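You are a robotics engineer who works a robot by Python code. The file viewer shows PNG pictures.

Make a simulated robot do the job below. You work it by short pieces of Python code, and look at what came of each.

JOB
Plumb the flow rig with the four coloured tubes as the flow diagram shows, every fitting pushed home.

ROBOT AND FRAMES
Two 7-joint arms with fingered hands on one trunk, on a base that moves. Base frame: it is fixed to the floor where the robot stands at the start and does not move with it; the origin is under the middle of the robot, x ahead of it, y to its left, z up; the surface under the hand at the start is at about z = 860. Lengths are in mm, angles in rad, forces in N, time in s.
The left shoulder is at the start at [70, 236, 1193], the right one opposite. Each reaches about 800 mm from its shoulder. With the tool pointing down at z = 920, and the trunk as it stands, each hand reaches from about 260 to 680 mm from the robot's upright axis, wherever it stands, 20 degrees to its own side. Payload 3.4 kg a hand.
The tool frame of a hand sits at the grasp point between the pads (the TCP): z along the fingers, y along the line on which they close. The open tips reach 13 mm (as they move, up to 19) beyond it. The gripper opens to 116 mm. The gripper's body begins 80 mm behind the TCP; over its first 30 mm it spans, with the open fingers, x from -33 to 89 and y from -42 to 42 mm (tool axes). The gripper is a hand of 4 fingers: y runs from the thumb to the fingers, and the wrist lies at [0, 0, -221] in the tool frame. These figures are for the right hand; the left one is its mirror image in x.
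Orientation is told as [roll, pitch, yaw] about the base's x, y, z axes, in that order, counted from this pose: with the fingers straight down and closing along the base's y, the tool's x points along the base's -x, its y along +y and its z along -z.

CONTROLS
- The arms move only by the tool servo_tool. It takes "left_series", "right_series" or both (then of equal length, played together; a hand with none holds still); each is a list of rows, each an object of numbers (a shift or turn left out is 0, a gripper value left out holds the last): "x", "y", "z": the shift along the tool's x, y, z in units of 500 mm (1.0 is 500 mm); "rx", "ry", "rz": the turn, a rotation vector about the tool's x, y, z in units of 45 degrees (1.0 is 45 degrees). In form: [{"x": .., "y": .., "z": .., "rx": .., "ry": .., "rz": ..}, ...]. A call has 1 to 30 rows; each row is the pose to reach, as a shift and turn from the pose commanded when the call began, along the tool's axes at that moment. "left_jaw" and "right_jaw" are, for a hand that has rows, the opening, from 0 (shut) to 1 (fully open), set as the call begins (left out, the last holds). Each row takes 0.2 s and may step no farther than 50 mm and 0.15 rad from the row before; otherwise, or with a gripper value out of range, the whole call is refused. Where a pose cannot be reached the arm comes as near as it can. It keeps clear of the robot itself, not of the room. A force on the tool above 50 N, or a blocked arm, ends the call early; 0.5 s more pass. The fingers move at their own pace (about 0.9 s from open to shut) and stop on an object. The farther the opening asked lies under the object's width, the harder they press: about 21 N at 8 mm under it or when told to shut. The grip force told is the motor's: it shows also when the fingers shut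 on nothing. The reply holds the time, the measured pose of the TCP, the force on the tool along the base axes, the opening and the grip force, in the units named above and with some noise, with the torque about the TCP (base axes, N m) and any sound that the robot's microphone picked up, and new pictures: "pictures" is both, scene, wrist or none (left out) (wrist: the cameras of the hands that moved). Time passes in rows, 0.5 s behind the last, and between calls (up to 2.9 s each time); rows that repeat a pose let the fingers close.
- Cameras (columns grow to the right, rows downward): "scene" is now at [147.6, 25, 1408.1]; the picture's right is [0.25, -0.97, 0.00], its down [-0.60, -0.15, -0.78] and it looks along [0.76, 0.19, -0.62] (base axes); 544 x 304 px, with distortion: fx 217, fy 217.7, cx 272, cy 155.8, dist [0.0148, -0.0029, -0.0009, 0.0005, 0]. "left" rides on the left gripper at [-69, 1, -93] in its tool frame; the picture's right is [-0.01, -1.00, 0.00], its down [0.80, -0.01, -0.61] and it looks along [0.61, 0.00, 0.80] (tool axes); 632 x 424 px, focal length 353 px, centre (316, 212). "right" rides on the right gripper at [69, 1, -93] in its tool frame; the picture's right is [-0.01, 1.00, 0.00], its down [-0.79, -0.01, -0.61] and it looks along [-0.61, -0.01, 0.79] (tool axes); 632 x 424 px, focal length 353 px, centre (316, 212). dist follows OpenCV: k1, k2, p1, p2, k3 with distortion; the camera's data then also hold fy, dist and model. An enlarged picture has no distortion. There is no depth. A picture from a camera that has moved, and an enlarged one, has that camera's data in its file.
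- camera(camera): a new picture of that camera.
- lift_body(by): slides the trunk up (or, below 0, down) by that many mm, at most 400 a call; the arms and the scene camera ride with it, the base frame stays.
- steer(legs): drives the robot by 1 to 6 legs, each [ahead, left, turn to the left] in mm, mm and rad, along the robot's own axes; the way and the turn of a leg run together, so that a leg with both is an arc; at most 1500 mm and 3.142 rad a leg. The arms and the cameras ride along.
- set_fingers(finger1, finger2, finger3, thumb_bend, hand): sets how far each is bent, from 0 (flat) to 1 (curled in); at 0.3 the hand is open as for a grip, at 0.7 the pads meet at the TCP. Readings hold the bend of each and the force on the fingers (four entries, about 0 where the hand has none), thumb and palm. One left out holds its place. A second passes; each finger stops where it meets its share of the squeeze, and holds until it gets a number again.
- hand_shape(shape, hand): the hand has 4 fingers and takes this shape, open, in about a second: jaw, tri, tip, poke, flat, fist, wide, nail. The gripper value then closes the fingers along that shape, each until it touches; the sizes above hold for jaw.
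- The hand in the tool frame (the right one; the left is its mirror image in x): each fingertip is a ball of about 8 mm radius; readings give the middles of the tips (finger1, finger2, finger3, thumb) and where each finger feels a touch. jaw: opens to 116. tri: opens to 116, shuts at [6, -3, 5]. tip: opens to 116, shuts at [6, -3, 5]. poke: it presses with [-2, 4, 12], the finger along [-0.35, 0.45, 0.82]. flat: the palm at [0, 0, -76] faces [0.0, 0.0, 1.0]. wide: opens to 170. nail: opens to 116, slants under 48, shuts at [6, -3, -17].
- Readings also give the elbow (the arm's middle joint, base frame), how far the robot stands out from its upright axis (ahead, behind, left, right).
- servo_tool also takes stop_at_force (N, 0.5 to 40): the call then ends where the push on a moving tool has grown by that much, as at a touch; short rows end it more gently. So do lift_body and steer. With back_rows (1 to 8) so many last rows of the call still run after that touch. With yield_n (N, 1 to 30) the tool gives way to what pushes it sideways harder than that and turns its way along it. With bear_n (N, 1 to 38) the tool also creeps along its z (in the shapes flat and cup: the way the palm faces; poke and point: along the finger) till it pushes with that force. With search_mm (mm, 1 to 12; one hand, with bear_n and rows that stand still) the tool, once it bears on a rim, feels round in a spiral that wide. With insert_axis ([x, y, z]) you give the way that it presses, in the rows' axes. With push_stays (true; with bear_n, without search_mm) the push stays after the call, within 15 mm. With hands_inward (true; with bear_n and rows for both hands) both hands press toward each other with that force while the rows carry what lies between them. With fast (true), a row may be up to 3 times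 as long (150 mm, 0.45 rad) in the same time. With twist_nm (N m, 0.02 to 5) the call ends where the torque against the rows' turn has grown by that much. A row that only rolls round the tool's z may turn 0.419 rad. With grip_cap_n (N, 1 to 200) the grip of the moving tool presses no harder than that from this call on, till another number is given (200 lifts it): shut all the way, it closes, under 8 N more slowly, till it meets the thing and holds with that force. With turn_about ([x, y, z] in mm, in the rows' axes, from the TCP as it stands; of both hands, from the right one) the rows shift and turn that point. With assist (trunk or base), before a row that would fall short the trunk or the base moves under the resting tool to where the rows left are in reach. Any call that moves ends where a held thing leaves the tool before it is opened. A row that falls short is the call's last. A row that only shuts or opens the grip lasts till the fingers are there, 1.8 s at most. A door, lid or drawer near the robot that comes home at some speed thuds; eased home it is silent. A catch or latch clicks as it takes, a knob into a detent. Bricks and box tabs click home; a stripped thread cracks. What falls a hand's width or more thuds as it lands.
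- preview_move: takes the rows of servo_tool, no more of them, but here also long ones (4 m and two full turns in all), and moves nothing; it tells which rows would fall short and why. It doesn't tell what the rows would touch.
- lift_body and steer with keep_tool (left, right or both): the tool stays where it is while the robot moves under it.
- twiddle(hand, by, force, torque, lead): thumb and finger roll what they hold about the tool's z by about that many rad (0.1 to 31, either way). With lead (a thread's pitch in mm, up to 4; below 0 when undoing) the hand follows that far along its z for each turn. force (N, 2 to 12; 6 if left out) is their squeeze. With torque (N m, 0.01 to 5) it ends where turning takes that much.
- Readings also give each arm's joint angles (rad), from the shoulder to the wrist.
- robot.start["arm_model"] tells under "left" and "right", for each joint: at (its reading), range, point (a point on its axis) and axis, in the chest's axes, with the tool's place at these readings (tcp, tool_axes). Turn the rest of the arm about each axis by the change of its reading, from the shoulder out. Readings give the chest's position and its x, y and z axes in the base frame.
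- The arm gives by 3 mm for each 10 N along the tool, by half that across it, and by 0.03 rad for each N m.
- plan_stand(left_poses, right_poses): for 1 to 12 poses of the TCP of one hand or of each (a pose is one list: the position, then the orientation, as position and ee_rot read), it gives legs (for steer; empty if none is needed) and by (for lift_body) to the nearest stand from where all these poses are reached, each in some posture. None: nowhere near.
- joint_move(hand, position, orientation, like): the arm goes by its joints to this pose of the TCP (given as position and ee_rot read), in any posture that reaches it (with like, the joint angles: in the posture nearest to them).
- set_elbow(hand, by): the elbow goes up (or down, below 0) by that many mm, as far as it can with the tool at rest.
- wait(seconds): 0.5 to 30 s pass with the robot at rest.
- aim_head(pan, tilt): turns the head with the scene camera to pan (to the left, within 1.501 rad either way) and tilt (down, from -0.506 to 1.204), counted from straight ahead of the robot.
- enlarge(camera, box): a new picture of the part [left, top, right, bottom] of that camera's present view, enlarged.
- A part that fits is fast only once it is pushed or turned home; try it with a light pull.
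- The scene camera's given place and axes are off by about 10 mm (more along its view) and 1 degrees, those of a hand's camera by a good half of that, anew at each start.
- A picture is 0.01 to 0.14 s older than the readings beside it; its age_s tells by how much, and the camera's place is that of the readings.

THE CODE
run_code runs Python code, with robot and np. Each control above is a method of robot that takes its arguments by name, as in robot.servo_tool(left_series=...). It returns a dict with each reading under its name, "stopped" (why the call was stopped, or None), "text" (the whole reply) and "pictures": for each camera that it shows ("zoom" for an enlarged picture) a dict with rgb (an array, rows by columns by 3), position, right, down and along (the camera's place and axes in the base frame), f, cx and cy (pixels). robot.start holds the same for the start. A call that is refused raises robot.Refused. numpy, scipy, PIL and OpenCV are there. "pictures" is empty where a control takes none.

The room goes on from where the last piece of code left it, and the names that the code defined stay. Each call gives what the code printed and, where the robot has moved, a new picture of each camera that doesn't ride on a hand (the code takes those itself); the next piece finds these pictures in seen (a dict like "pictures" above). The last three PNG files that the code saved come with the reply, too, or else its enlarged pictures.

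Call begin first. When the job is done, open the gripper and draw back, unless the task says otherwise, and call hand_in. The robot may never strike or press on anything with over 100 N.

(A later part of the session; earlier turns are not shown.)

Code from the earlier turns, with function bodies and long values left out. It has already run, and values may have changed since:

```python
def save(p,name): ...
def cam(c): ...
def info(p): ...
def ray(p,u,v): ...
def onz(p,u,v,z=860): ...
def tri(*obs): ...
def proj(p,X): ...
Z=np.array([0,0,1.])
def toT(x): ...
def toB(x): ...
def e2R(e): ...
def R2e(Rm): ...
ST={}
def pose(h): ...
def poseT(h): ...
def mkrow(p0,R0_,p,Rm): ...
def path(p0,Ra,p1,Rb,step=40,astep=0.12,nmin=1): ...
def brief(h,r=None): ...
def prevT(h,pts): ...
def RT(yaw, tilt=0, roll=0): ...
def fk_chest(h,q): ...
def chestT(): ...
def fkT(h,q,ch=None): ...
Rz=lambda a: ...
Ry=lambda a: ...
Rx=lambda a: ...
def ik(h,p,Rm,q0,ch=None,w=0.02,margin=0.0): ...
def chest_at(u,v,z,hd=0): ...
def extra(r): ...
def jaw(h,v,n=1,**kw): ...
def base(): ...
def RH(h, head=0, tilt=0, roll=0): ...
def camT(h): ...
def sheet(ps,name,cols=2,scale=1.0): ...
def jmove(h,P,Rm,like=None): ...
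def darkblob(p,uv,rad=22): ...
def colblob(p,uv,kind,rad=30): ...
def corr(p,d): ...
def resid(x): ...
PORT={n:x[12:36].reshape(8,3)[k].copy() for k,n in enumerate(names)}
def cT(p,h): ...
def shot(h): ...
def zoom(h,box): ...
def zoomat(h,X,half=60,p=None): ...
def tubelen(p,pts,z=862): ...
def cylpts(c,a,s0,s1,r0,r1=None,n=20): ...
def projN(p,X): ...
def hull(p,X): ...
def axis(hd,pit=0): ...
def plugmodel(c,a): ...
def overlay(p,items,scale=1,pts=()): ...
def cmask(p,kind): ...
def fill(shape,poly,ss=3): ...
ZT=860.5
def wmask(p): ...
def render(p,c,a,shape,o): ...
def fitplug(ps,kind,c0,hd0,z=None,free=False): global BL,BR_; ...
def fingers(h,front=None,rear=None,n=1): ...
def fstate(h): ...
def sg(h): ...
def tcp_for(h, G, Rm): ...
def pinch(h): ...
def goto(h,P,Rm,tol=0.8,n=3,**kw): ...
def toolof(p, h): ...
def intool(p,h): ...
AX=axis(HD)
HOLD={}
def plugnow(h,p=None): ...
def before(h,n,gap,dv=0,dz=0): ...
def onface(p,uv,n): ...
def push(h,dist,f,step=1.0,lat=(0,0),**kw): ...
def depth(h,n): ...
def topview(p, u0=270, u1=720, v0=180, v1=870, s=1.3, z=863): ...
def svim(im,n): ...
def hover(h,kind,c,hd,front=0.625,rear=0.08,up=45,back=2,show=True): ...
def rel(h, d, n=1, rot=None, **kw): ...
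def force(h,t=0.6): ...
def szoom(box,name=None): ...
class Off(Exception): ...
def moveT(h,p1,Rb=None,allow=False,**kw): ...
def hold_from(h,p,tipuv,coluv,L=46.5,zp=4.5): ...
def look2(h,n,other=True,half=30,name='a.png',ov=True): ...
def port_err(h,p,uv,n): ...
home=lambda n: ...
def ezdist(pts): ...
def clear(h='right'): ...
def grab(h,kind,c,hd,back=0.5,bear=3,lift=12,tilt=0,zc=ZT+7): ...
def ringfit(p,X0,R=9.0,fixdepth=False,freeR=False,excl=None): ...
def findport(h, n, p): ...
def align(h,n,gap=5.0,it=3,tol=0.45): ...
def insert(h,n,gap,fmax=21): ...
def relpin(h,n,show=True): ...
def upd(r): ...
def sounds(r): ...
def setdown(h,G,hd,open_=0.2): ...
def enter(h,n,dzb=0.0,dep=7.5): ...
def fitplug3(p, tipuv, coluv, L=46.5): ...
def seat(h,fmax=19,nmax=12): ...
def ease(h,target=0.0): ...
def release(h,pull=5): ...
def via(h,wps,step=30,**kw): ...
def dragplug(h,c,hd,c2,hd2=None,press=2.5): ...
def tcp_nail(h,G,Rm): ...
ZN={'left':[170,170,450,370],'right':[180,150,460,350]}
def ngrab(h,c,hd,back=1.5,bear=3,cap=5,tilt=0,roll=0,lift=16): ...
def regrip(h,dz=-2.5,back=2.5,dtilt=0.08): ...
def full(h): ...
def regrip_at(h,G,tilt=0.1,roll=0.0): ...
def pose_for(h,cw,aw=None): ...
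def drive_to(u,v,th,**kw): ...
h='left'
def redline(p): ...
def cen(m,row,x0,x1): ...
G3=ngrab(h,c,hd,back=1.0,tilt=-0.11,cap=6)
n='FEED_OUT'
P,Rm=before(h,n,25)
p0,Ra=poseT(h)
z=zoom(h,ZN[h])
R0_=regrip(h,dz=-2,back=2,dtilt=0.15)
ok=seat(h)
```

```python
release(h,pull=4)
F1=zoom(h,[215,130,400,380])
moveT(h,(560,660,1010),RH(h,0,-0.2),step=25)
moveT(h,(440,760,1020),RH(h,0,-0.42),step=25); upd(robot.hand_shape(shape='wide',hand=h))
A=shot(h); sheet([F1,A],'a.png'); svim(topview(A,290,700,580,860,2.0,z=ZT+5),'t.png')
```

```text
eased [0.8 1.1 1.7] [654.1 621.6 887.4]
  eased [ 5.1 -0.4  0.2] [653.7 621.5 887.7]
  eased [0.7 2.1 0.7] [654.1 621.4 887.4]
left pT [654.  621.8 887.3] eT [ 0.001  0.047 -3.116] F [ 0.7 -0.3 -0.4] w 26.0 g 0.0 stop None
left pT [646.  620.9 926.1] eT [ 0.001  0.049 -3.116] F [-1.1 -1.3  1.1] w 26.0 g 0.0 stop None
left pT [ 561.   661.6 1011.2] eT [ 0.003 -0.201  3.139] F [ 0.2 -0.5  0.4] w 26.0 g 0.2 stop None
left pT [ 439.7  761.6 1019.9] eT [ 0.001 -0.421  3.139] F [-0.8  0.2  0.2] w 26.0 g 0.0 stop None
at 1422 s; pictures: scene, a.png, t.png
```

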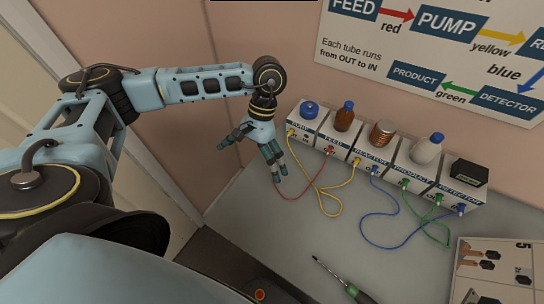

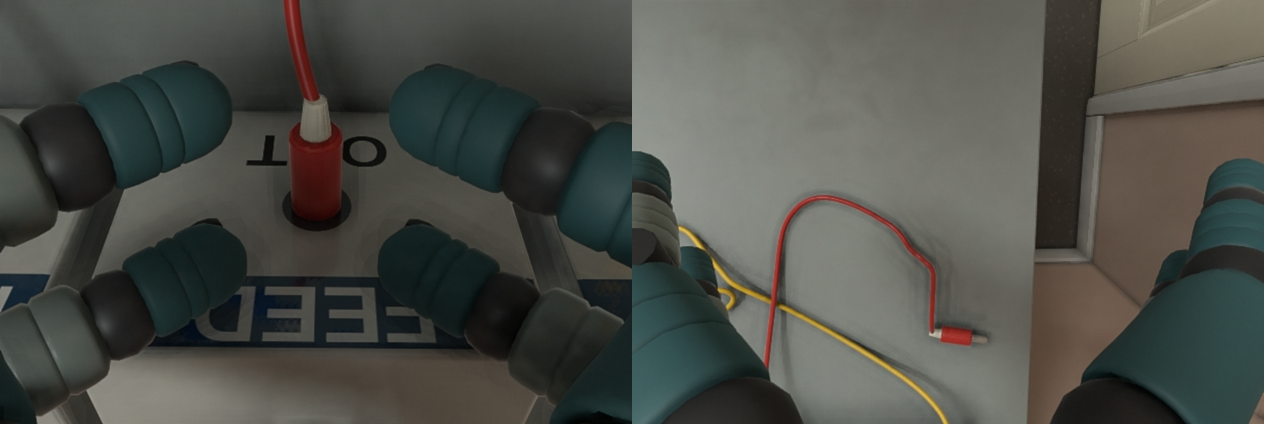

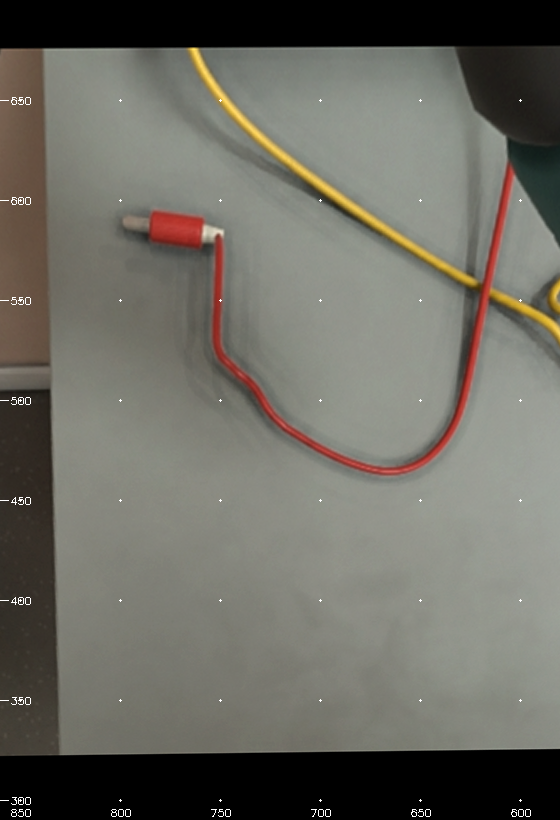

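```python
c,hd,sc=fitplug([A],'red',np.array([585,772,0]),1.45); print(c,hd,sc)
upd(robot.hand_shape(shape='jaw',hand=h)); jaw(h,0.3,n=4)
Rm=RH(h,hd-np.pi)
moveT(h,(540,775,1010),RH(h,-0.9),step=25,astep=0.14)
moveT(h,tcp_for(h,[c[0],c[1],ZT+45],Rm),Rm,step=15,astep=0.12,stop_at_force=4)
A=shot(h); Az=zoomat(h,c,70,A); c,hd,sc=fitplug([Az],'red',c,hd); print(c,hd,sc,ST['left_joint angles'])
sheet([A,overlay(Az,[(c,axis(hd))])],'a.png')
```

```text
[583.704 771.296 867.5  ] 1.425136315631919 0.795
left pT [ 439.5  761.6 1020. ] eT [ 0.001 -0.421  3.139] F [ 0.8 -0.3 -0.2] w 35.0 g 0.1 stop None
left pT [ 542.1  771.7 1009.5] eT [-0.003 -0.001  2.244] F [-0.   0.3 -0.5] w 35.0 g 0.2 stop None
left pT [584.3 790.4 909.6] eT [0.009 0.001 1.429] F [0.8 0.5 0.2] w 35.0 g 0.0 stop None
[584.093 774.2   867.5  ] 1.41368495248573 0.672 [1.073, 0.876, -1.365, 1.506, -1.871, 1.375, 0.48]
at 1432 s; pictures: scene, a.png
```

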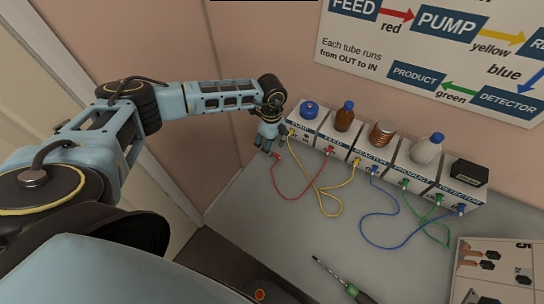

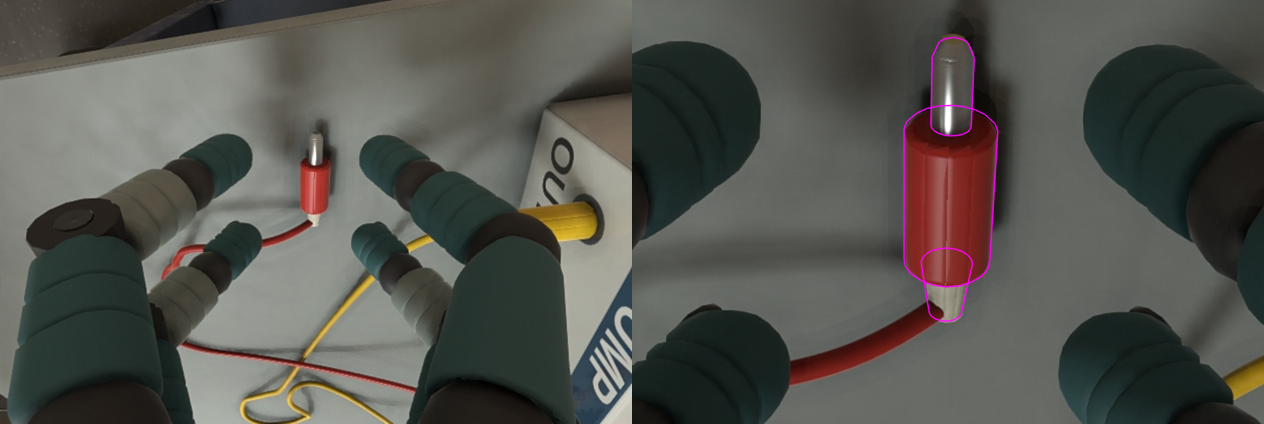

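```python
D=dragplug(h,c,hd-np.pi,np.array([520,765,0]),0.1-np.pi)
A=shot(h); sheet([D[0],D[1],A],'a.png'); print(ST['left_joint angles'])
```

```text
left pT [584.3 790.4 909.8] eT [0.005 0.002 1.428] F [0.3 0.1 0. ] w 3.1 g 0.1 stop None
left pT [588.  793.2 896.3] eT [ 0.005 -0.004  1.413] F [-0.8 -0.4  0.3] w 2.6 g 0.0 stop None
left pT [588.1 794.1 882.9] eT [ 0.005 -0.005  1.411] F [0.6 0.6 1.1] w 2.6 g 0.1 stop None
left pT [538.7 765.7 879.9] eT [ 0.01  -0.012  0.099] F [2.3 0.6 4. ] w 3.0 g 0.1 stop None
[1.089, 0.958, -1.471, 1.747, -1.916, 1.328, -0.656]
at 1445 s; pictures: scene, a.png
```

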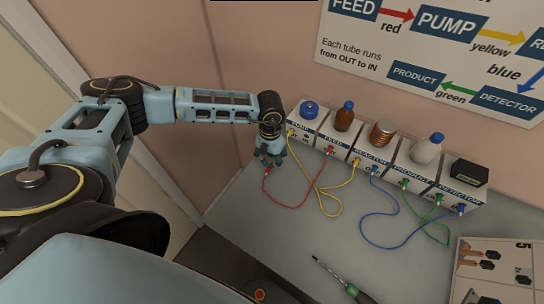

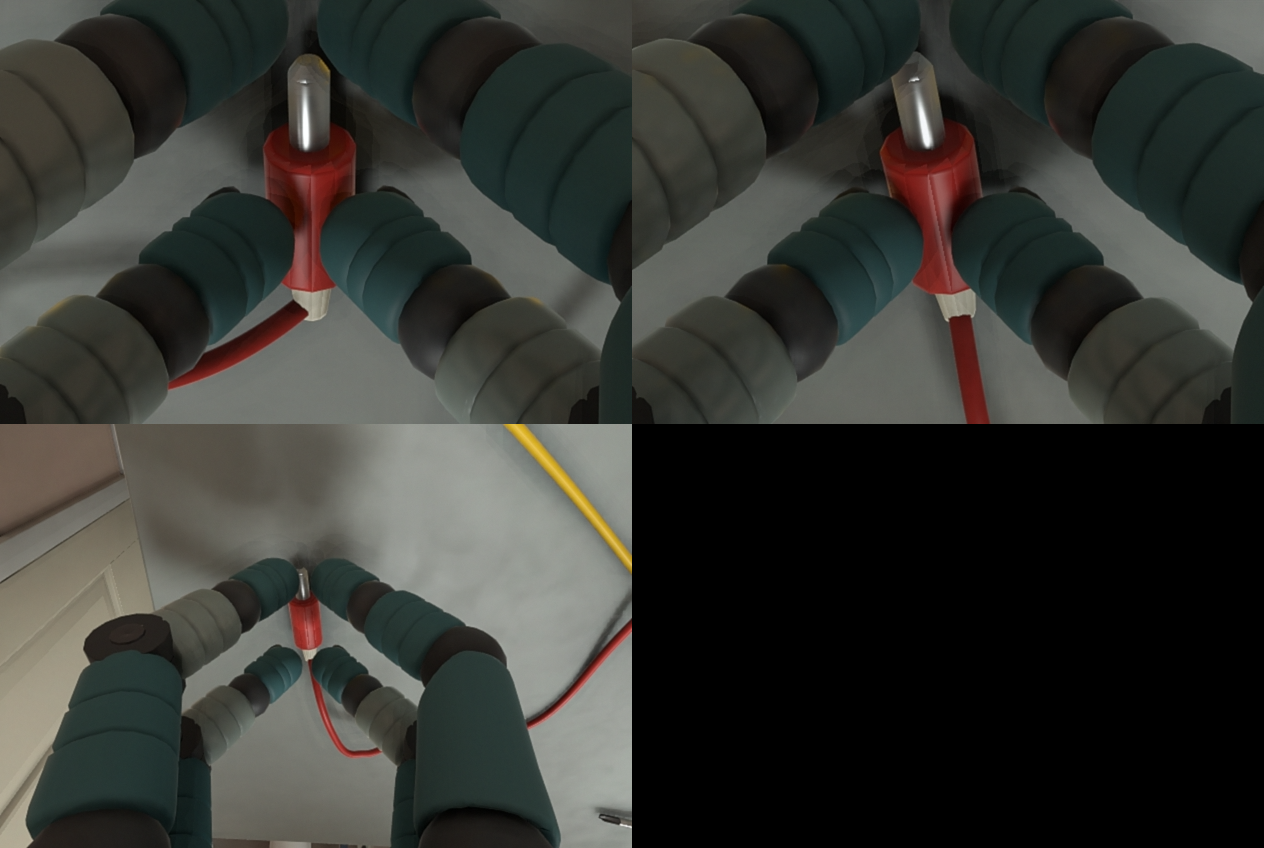

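```python
moveT(h,(520,765,960),RH(h,-2.6),step=15,astep=0.14)
moveT(h,(510,765,970),RH(h,-1.3),step=15,astep=0.14)
moveT(h,(500,763,950),RH(h,0.1),step=15,astep=0.14)
upd(robot.hand_shape(shape='nail',hand=h)); jaw(h,0.19,n=6)
c,hd=hover(h,'red',np.array([520,765,0]),0.2,front=None,up=15)
```

```text
left pT [520.5 764.4 960.3] eT [-0.001  0.007  0.54 ] F [-0.2 -0.2  0.8] w 3.1 g 0.0 stop None
left pT [509.7 765.6 969.6] eT [-0.001  0.004  1.846] F [ 0.6 -0.1 -0.5] w 3.1 g 0.0 stop None
left pT [500.7 763.9 950. ] eT [-0.007  0.    -3.048] F [-0.6 -0.5  0. ] w 3.1 g 0.1 stop None
left pT [500.8 763.8 950.2] eT [-0.006 -0.004 -3.047] F [-0.1 -0.8 -0.7] w 22.1 g 0.1 stop None
left pT [497.2 760.1 885.9] eT [ 0.    -0.001 -2.943] F [-0.8  0.7 -1.2] w 22.1 g 0.0 stop None
plug [517.924 764.408 867.5  ] 0.205 0.873 [0.869, 1.011, -1.312, 1.874, -2.025, 1.353, 2.63]
at 1456 s; pictures: scene, a.png
```

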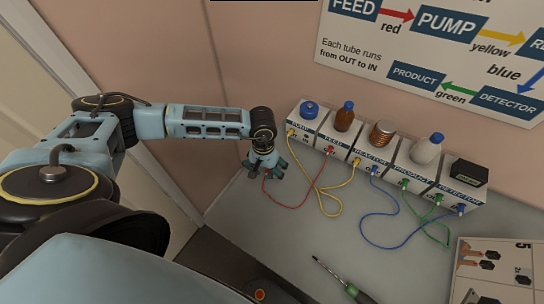

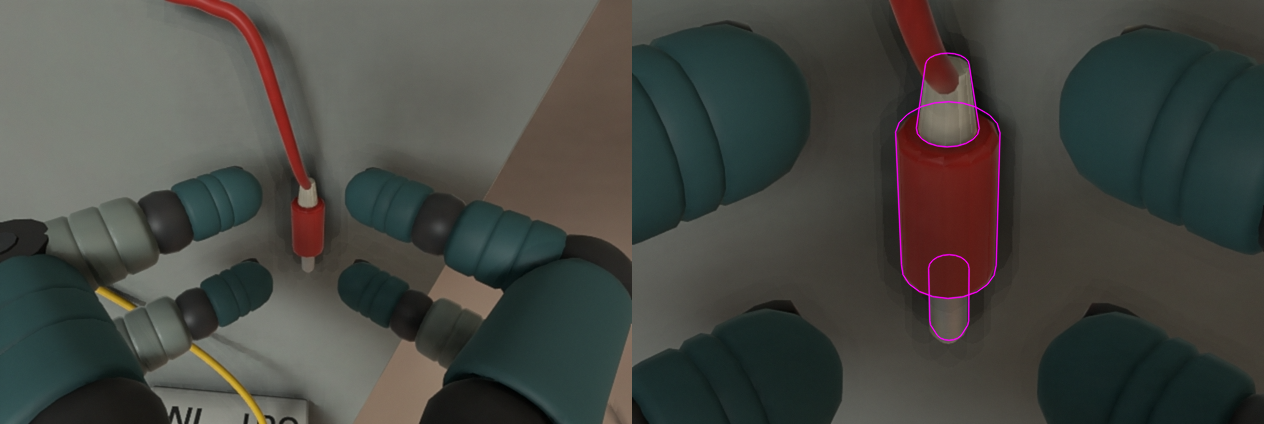

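```python
G3=ngrab(h,c,hd,back=1.0,tilt=0,cap=6)
sheet(list(G3),'a.png'); save(G3[2],'z.png')
```

```text
left pT [498.5 760.3 873.7] eT [ 0.009 -0.001 -2.935] F [ 0.1  0.2 -0.2] w 22.1 g 0.0 stop None
left pT [498.1 760.8 860.3] eT [-0.003  0.004 -2.94 ] F [-0.4 -0.5  0.2] w 22.1 g 0.1 stop None
left pT [498.2 760.2 850.3] eT [-0.003  0.005 -2.94 ] F [0.3 0.6 0.3] w 22.3 g 0.0 stop stopped in row 6 (left hand): the force on the tool changed by as much as was asked; the commanded pose now lies on the row's line, as far along as the tool got
left pT [498.9 760.9 850.3] eT [-0.002  0.004 -2.94 ] F [0.  0.7 3.8] w 2.3 g 6.1 stop None
[[-19.1, 5.7, -19.0], [19.1, 11.8, -17.6], [18.5, -12.8, -18.3], [-18.9, -5.9, -18.2]] [0.0, 5.7, 7.1, 0.1, 0.1, 0.0]
left pT [497.9 759.7 865.6] eT [-0.002  0.002 -2.942] F [ 0.4  0.9 -0.1] w 1.9 g 5.5 stop None
[[-19.1, 5.7, -19.0], [19.1, 11.8, -17.6], [18.5, -12.8, -18.3], [-18.9, -5.9, -18.2]] [0.1, 4.8, 4.6, 0.0, 0.0, 0.0]
at 1465 s; pictures: scene, a.png, z.png
```

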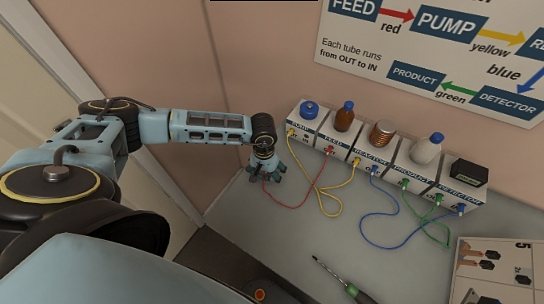

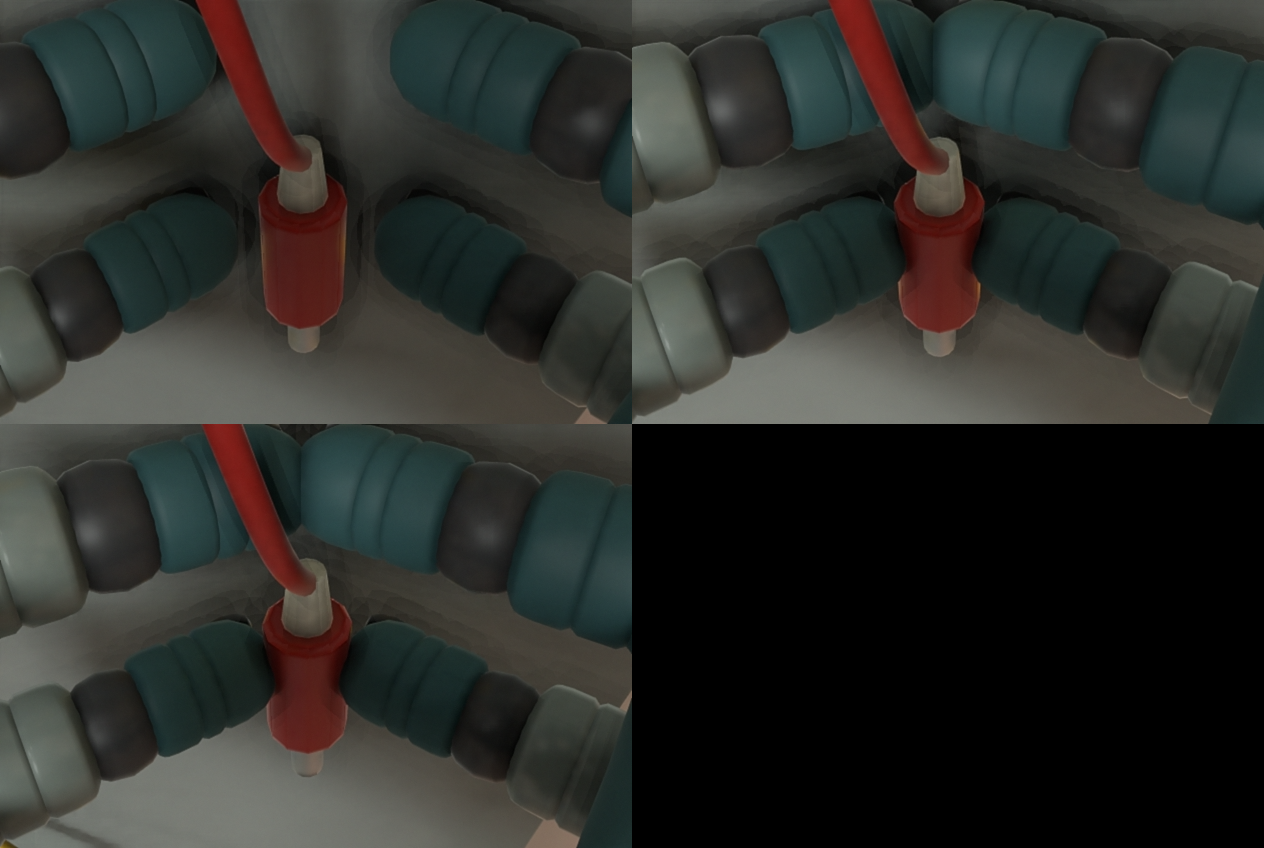

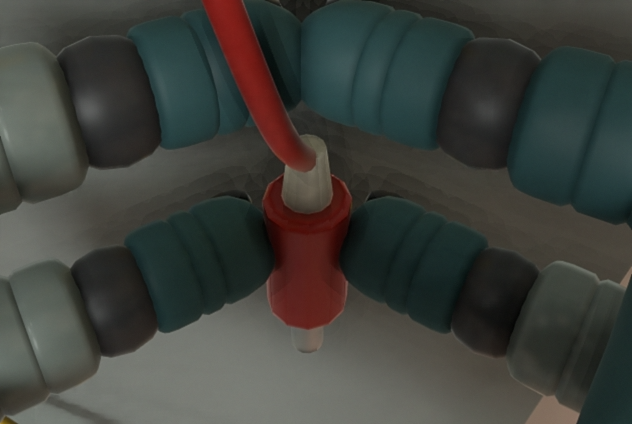

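```python
HOLD[h]=hold_from(h,G3[2],(308,337),(307,146),zp=-16.2); print(HOLD[h])
n='PUMP_IN'; ROLL=0.13
P,Rm=before(h,n,30); print(P,R2e(Rm), 'wrist',P+Rm@np.array([0,0,-221]))
p0,Ra=poseT(h)
via(h,[(p0+[10,-10,45],Ra),(P+[-45,-5,20],Rm),(P+[0,0,6],Rm)],step=10)
z=zoom(h,ZN[h]); sheet([z,overlay(z,[plugnow(h,z)]),shot(h)],'a.png'); print(ST['left_joint angles'],ST['left_finger forces'])
```

```text
(array([ 20.471,   0.933, -16.201]), array([ 1.   ,  0.001, -0.001]))
[608.791 714.434 889.686] [-0.13  -0.001 -3.118] wrist [ 609.666  685.797 1108.821]
left pT [610.  714.7 897.2] eT [-0.136 -0.006 -3.113] F [ 0.7  0.6 -1.3] w 2.0 g 5.7 stop None
[1.058, 0.546, -1.337, 1.314, -2.075, 1.515, 2.349] [0.1, 4.6, 4.4, 0.0, 0.0, 0.0]
at 1468 s; pictures: scene, a.png
```

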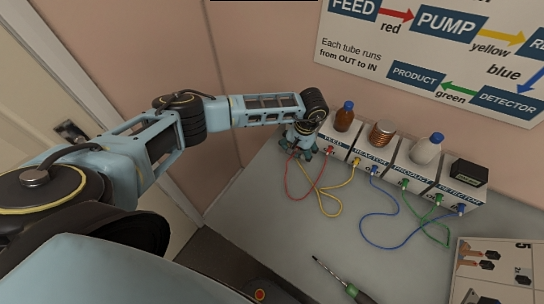

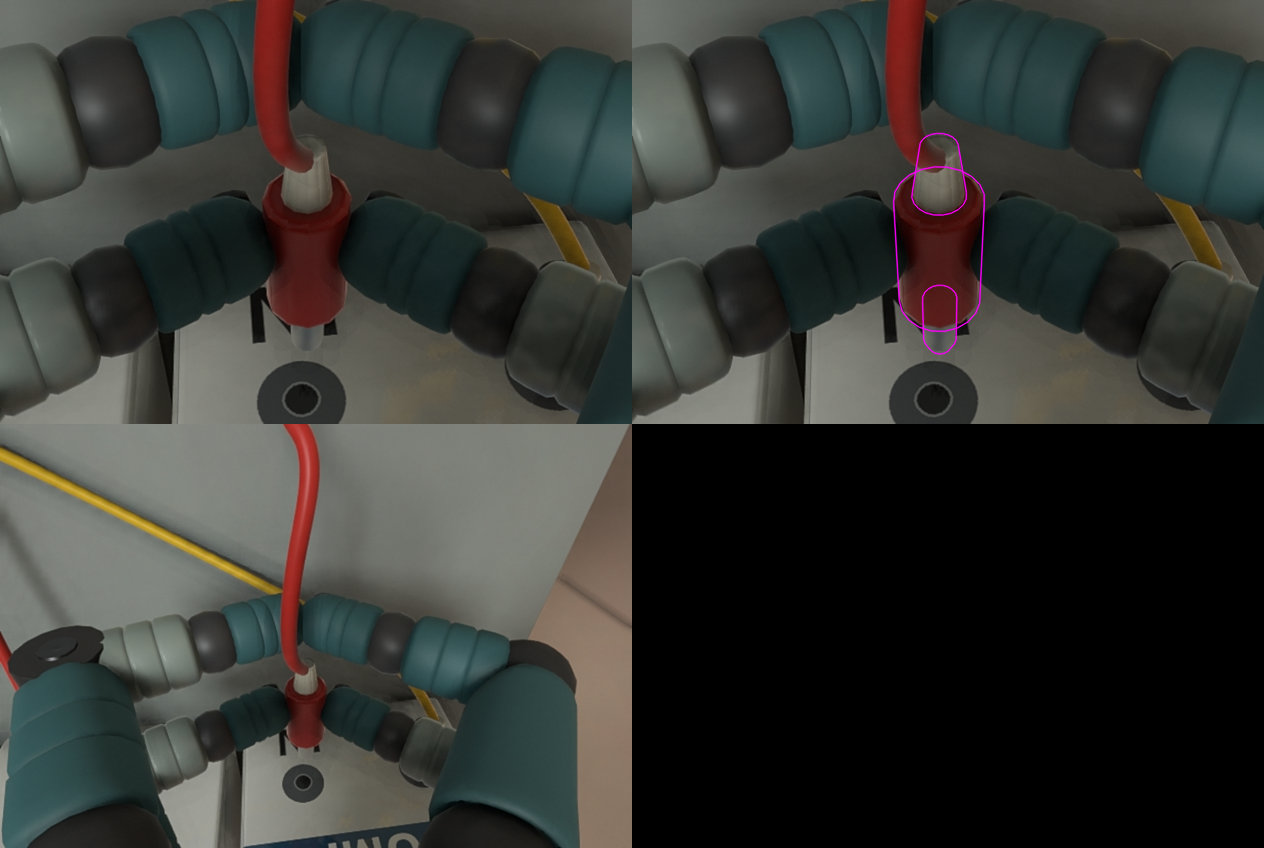

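```python
HOLD[h]=hold_from(h,z,(307.5,335),(307,148),zp=-16.2); print(HOLD[h])
r=moveT(h,*before(h,n,9),step=5,hold=1,stop_at_force=4)
jaw(h,0.0,n=2,grip_cap_n=12)
z=zoom(h,ZN[h]); save(overlay(z,[plugnow(h,z)]),'z.png') if isinstance(overlay(z,[plugnow(h,z)]),dict) else svim(overlay(z,[plugnow(h,z)]),'z.png')
if not r['stopped']:
    ok=enter(h,n,dzb=0.6); print(ok)
```

```text
(array([ 20.518,   0.978, -16.174]), array([1.   , 0.003, 0.017]))
left pT [630.2 716.2 888.6] eT [-0.129  0.015 -3.121] F [ 0.  -0.8 -0.5] w 2.0 g 6.3 stop None
left pT [630.2 716.3 888.5] eT [-0.129  0.016 -3.121] F [ 0.  -0.3 -0.6] w 1.0 g 12.0 stop None
  port from pin [10.06 -1.15  0.7 ] 53 53
  port from pin [3.44 0.56 0.93] 53 53
  port from pin [ 4.43 -0.34  0.4 ] 53 53
  in 6.7 [-4.802 -0.283  0.7  ] [10.4, 10.0] None
True
at 1477 s; pictures: scene, z.png, a.png
```

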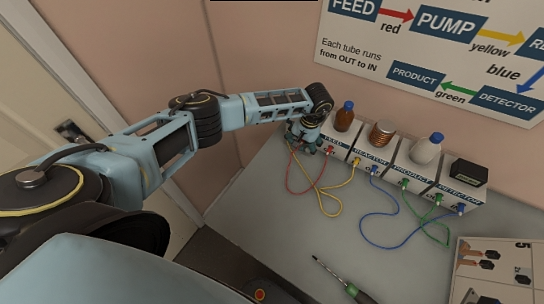

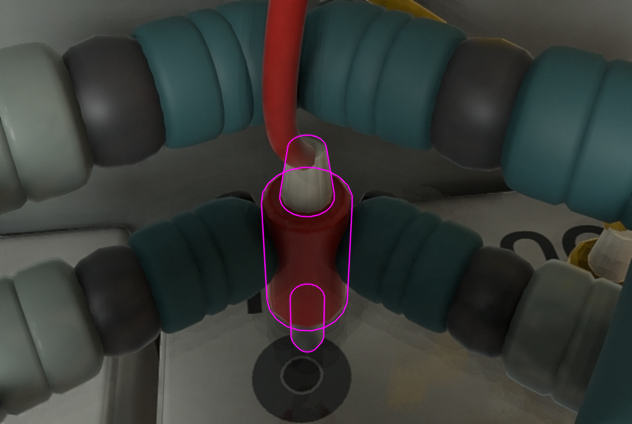

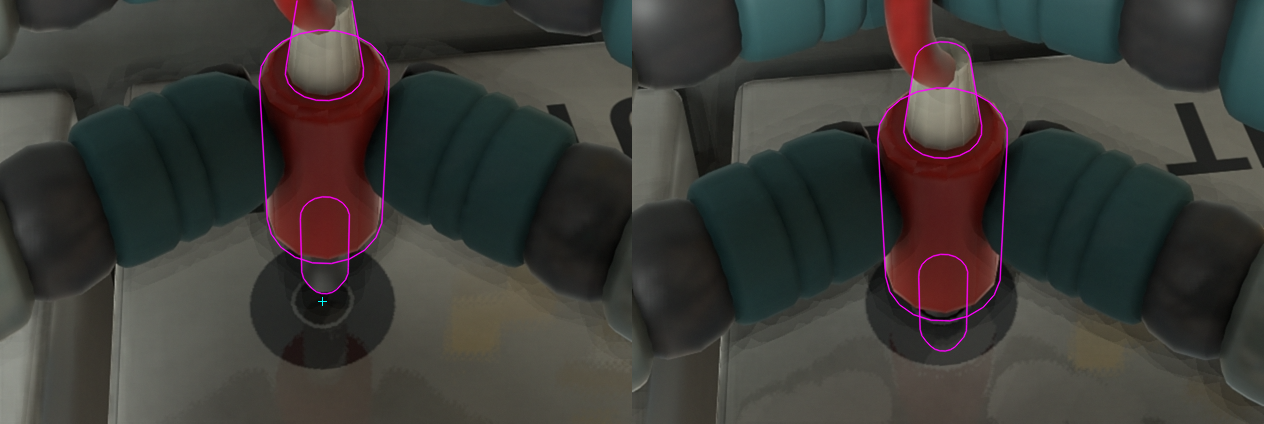

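```python
r=upd(robot.servo_tool(left_series=[dict(x=0)],grip_cap_n=200))
R0_=regrip(h,dz=-1.8,back=1.5,dtilt=0.05)
ok=seat(h); print(ok)
sheet([R0_[0],R0_[1],zoom(h,ZN[h]),shot(h)],'a.png')
```

```text
eased [-0.5 -0.3 -0.2] [646.1 714.9 890.3]
left pT [646.1 714.8 890.3] eT [-0.13   0.017 -3.12 ] F [-0.9 -0.1 -0.3] w 22.4 g 0.0 stop None
left pT [646.2 715.9 887. ] eT [-0.124  0.072 -3.118] F [-1.4  1.1 -0.8] w 0.0 g 20.7 stop None
[[-19.1, 6.2, -18.0], [18.9, 11.0, -18.9], [19.7, -11.4, -17.7], [-19.0, -4.1, -18.4]] [0.0, 17.4, 17.3, 0.1, 0.0, 0.0]
  +0.5 [-4.9 -1.1  0.3] [18.0, 17.4] 
  +1.8 [-9.4 -0.6  0.9] [17.9, 17.5] 
  +2.0 [-10.6  -0.8  -0.5] [17.9, 17.4] 
  +4.0 [-14.   -1.3   0.2] [17.9, 17.2] 
  ** heard: snap
  +5.7 [-9.4 -0.3 -1.1] [17.6, 17.5] 
  +5.9 [-11.3  -0.4   1.5] [17.9, 17.8] 
  +7.4 [-14.9   0.3   0.8] [17.7, 18.3] 
True
at 1493 s; pictures: scene, a.png
```

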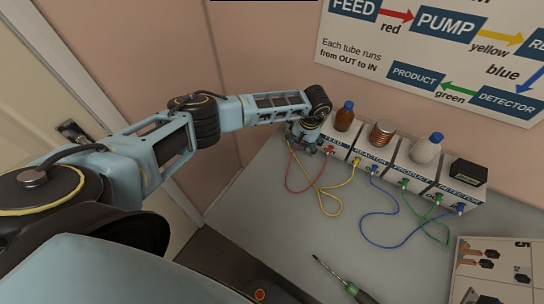

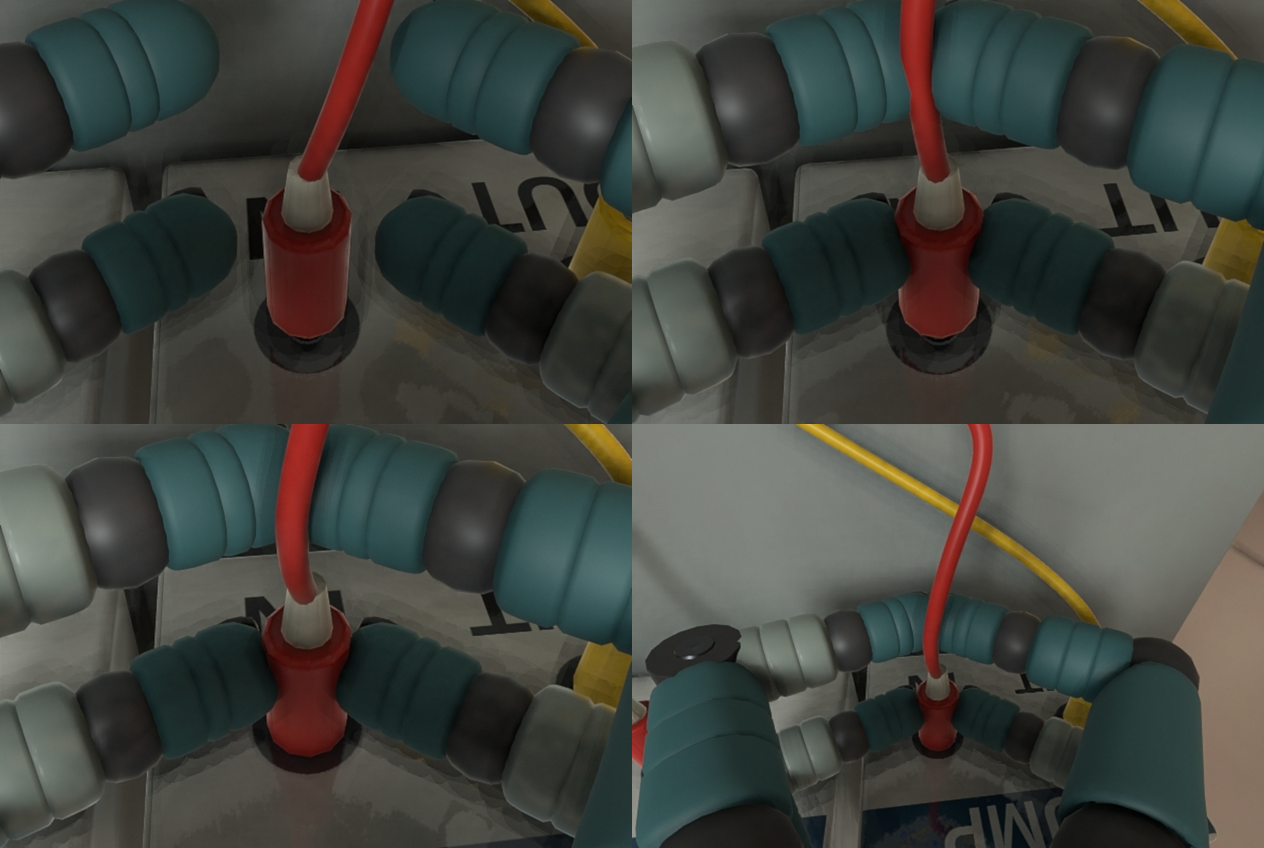

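```python
ease(h,0); ease(h,-4); ease(h,0)
jaw(h,0.22,n=3); r=rel(h,-AX*4+Z*10,3,stop_at_force=3); jaw(h,0.33,n=3)
r=rel(h,Z*8,2,stop_at_force=3)
sheet([shot(h)],'a.png',cols=1); ROLL=0
```

```text
eased [0.3 0.6 1.6] [653.5 715.2 887.9]
  eased [3.9 0.2 1.5] [653.1 715.3 887.7]
  eased [-0.  -0.2 -0.1] [653.4 715.2 887.8]
left pT [653.4 715.  887.8] eT [-0.124  0.072 -3.119] F [-0.8 -0.7 -0.6] w 26.2 g 0.0 stop None
left pT [649.  714.7 897.3] eT [-0.124  0.072 -3.119] F [ 0.  -0.5  0.7] w 38.5 g 0.0 stop None
at 1506 s; pictures: scene, a.png
```

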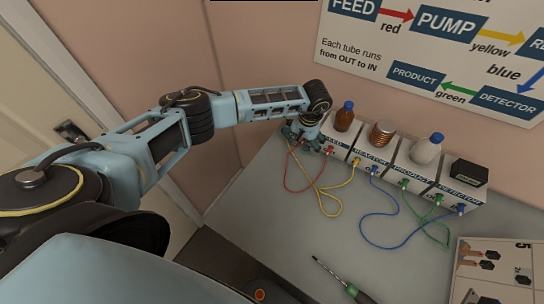

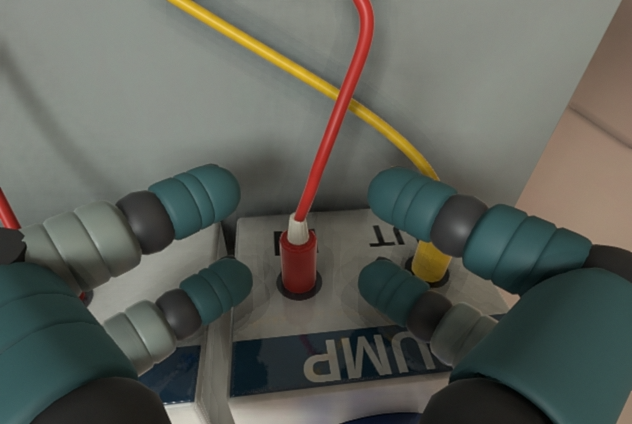

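```python
r=rel(h,-AX*15+Z*50,6,stop_at_force=4)
moveT(h,(590,700,1080),RH(h,-0.3),step=25)
upd(robot.hand_shape(shape='wide',hand=h))
moveT(h,(630,720,1110),RH(h,-1.57,-0.3),step=25,astep=0.14)
moveT(h,(678,720,1090),RH(h,-1.57,-0.45),step=20,stop_at_force=4); print(ST['left_joint angles'])
A=shot(h); Zs=[zoomat(h,PORT[k]-AX*14,28,A) for k in ['PUMP_OUT','PUMP_IN','FEED_OUT']]
sheet([A]+Zs,'a.png')
```

```text
left pT [ 590.9  699.  1079.3] eT [-0.001 -0.003  2.841] F [1.2 0.7 0.3] w 38.5 g 0.1 stop None
left pT [ 627.9  720.3 1111.4] eT [ 0.001 -0.304  1.567] F [ 0.1  0.2 -0.4] w 170.1 g 0.2 stop None
left pT [ 681.   721.2 1091.4] eT [-0.001 -0.451  1.577] F [ 1.  -0.9  0.5] w 170.1 g 0.0 stop None
[1.627, 0.262, -1.682, 0.951, -1.826, 1.801, 0.651]
at 1517 s; pictures: scene, a.png
```

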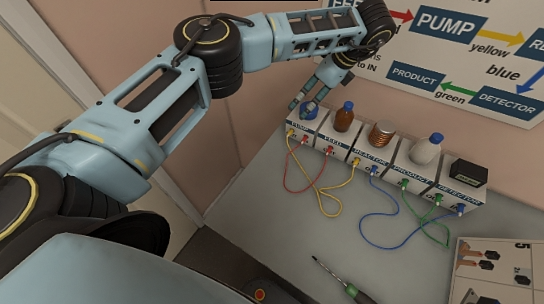

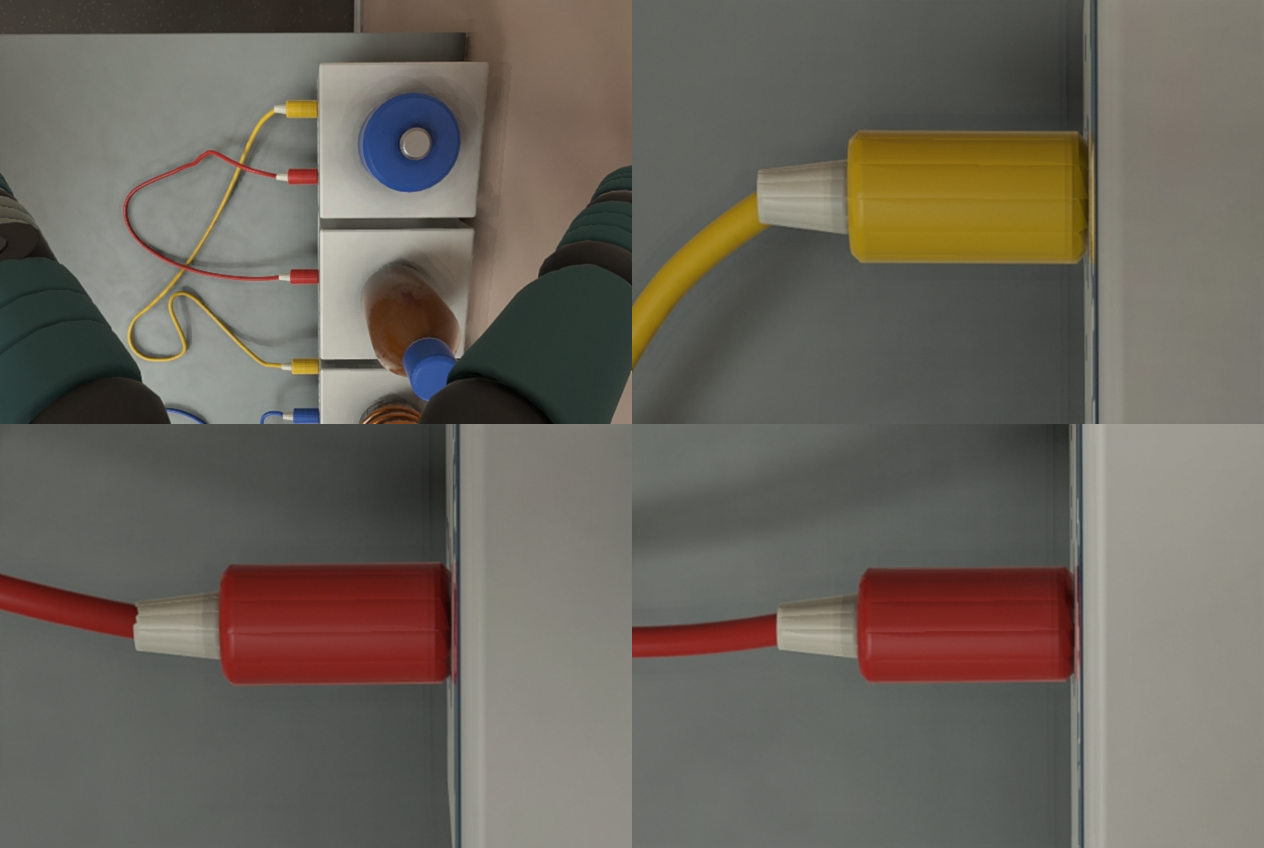

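```python
moveT(h,(600,720,1120),RH(h,-1.57,-0.3),step=25)
r=drive_to(110,290,0); print(clear('right'),clear('left'))
moveT(h,(684,480,1110),RH(h,-1.57,-0.45),step=20,stop_at_force=4); print(ST['left_joint angles'])
A=shot(h); Zs=[zoomat(h,PORT[k]-AX*14,28,A) for k in ['REA_IN','REA_OUT','PROD_IN']]
sheet([A]+Zs,'a.png')
r=upd(robot.aim_head(pan=0.1,tilt=0.9))
```

```text
left pT [ 599.5  721.8 1118.5] eT [-0.003 -0.299  1.569] F [ 0.8 -0.1  0.8] w 170.1 g 0.1 stop None
base [ 85.  509.2] 0.006 chest z 1288.7
None
base [108.  278.9] 0.005 chest z 1288.2
167 424
left pT [ 684.   480.8 1110.9] eT [ 0.003 -0.446  1.571] F [ 0.5 -0.3 -0.2] w 170.1 g 0.0 stop None
[1.705, 0.304, -1.726, 1.101, -1.73, 1.836, 0.742]
at 1525 s; pictures: scene, a.png
```

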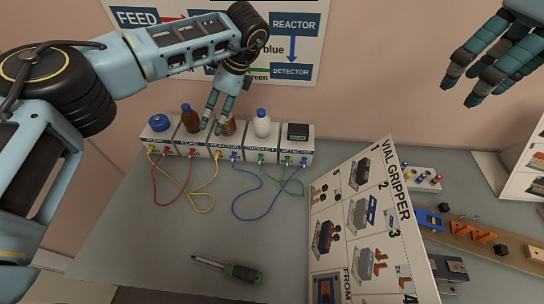

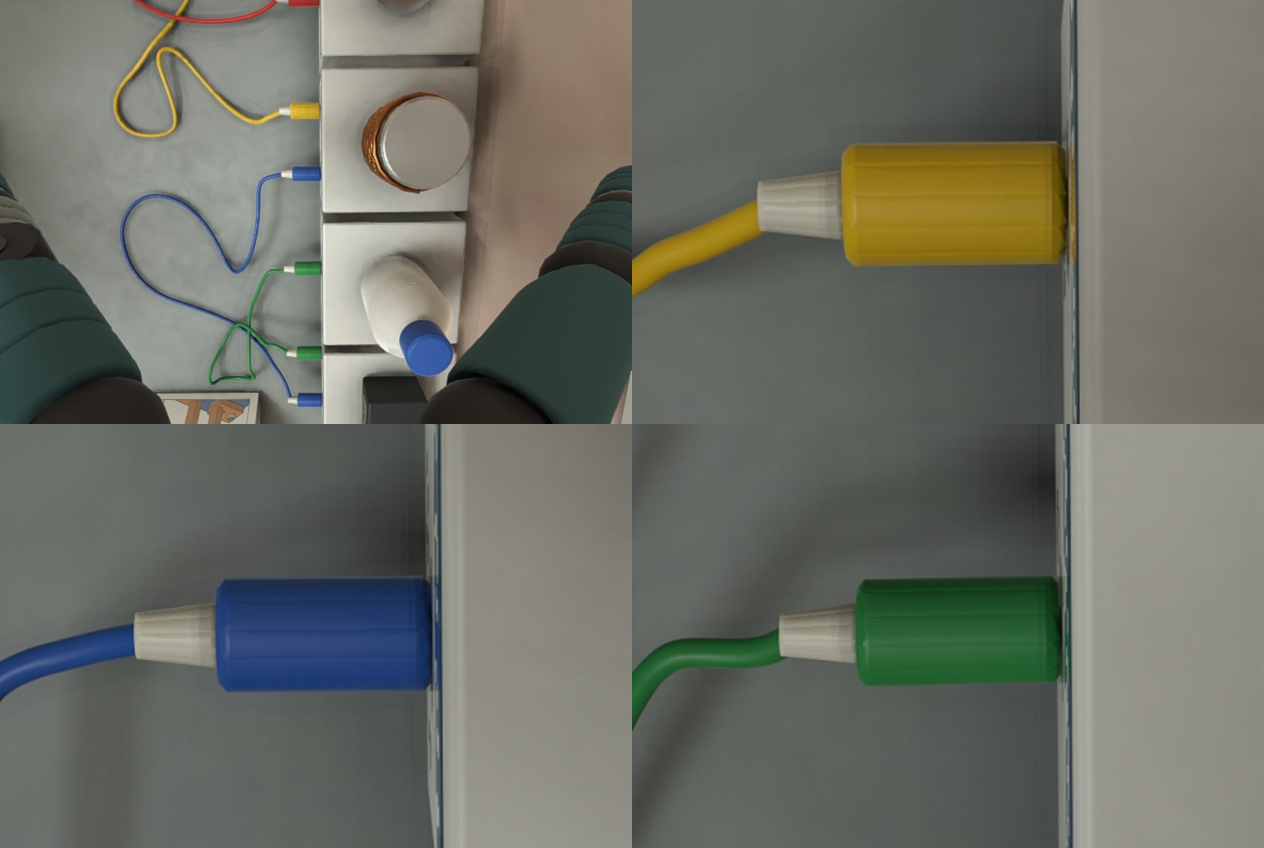

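```python
moveT(h,(580,520,1120),RH(h,-1.3,-0.3),step=25)
r=upd(robot.steer(legs=[[0,0,-0.4]])); base(); print(clear('right'),clear('left'))
moveT(h,(688,320,1090),RH(h,-1.57,-0.45),step=20,stop_at_force=4); print(ST['left_joint angles'])
M1=shot(h); Zs=[zoomat(h,PORT[k]-AX*14,28,M1) for k in ['DET_OUT','DET_IN']]
moveT(h,(590,370,1070),RH(h,-1.57,-0.5),step=20,stop_at_force=4); M2=shot(h)
moveT(h,(590,300,1070),RH(h,-1.57,-0.5),step=20,stop_at_force=4); M3=shot(h)
sheet(Zs+[M1,M3],'a.png'); svim(topview(M2,400,720,160,600,2.0,z=ZT+2),'t.png')
```

```text
left pT [ 580.9  520.4 1119.1] eT [-0.003 -0.301  1.837] F [ 0.1 -0.5  0. ] w 170.1 g 0.1 stop None
base [105.9 285.4] -0.386 chest z 1288.3
204 288
left pT [ 690.6  320.9 1090.5] eT [ 0.003 -0.451  1.573] F [ 1.  -0.1 -0.1] w 170.1 g 0.1 stop None
[1.754, 0.518, -1.847, 1.311, -1.557, 1.845, 1.131]
left pT [ 588.6  369.2 1068.3] eT [-0.001 -0.498  1.572] F [-0.4 -0.9  0.1] w 170.1 g 0.1 stop None
left pT [ 588.9  300.1 1071.8] eT [ 0.001 -0.5    1.572] F [0.1 0.  0.4] w 170.1 g 0.1 stop None
at 1540 s; pictures: scene, a.png, t.png
```

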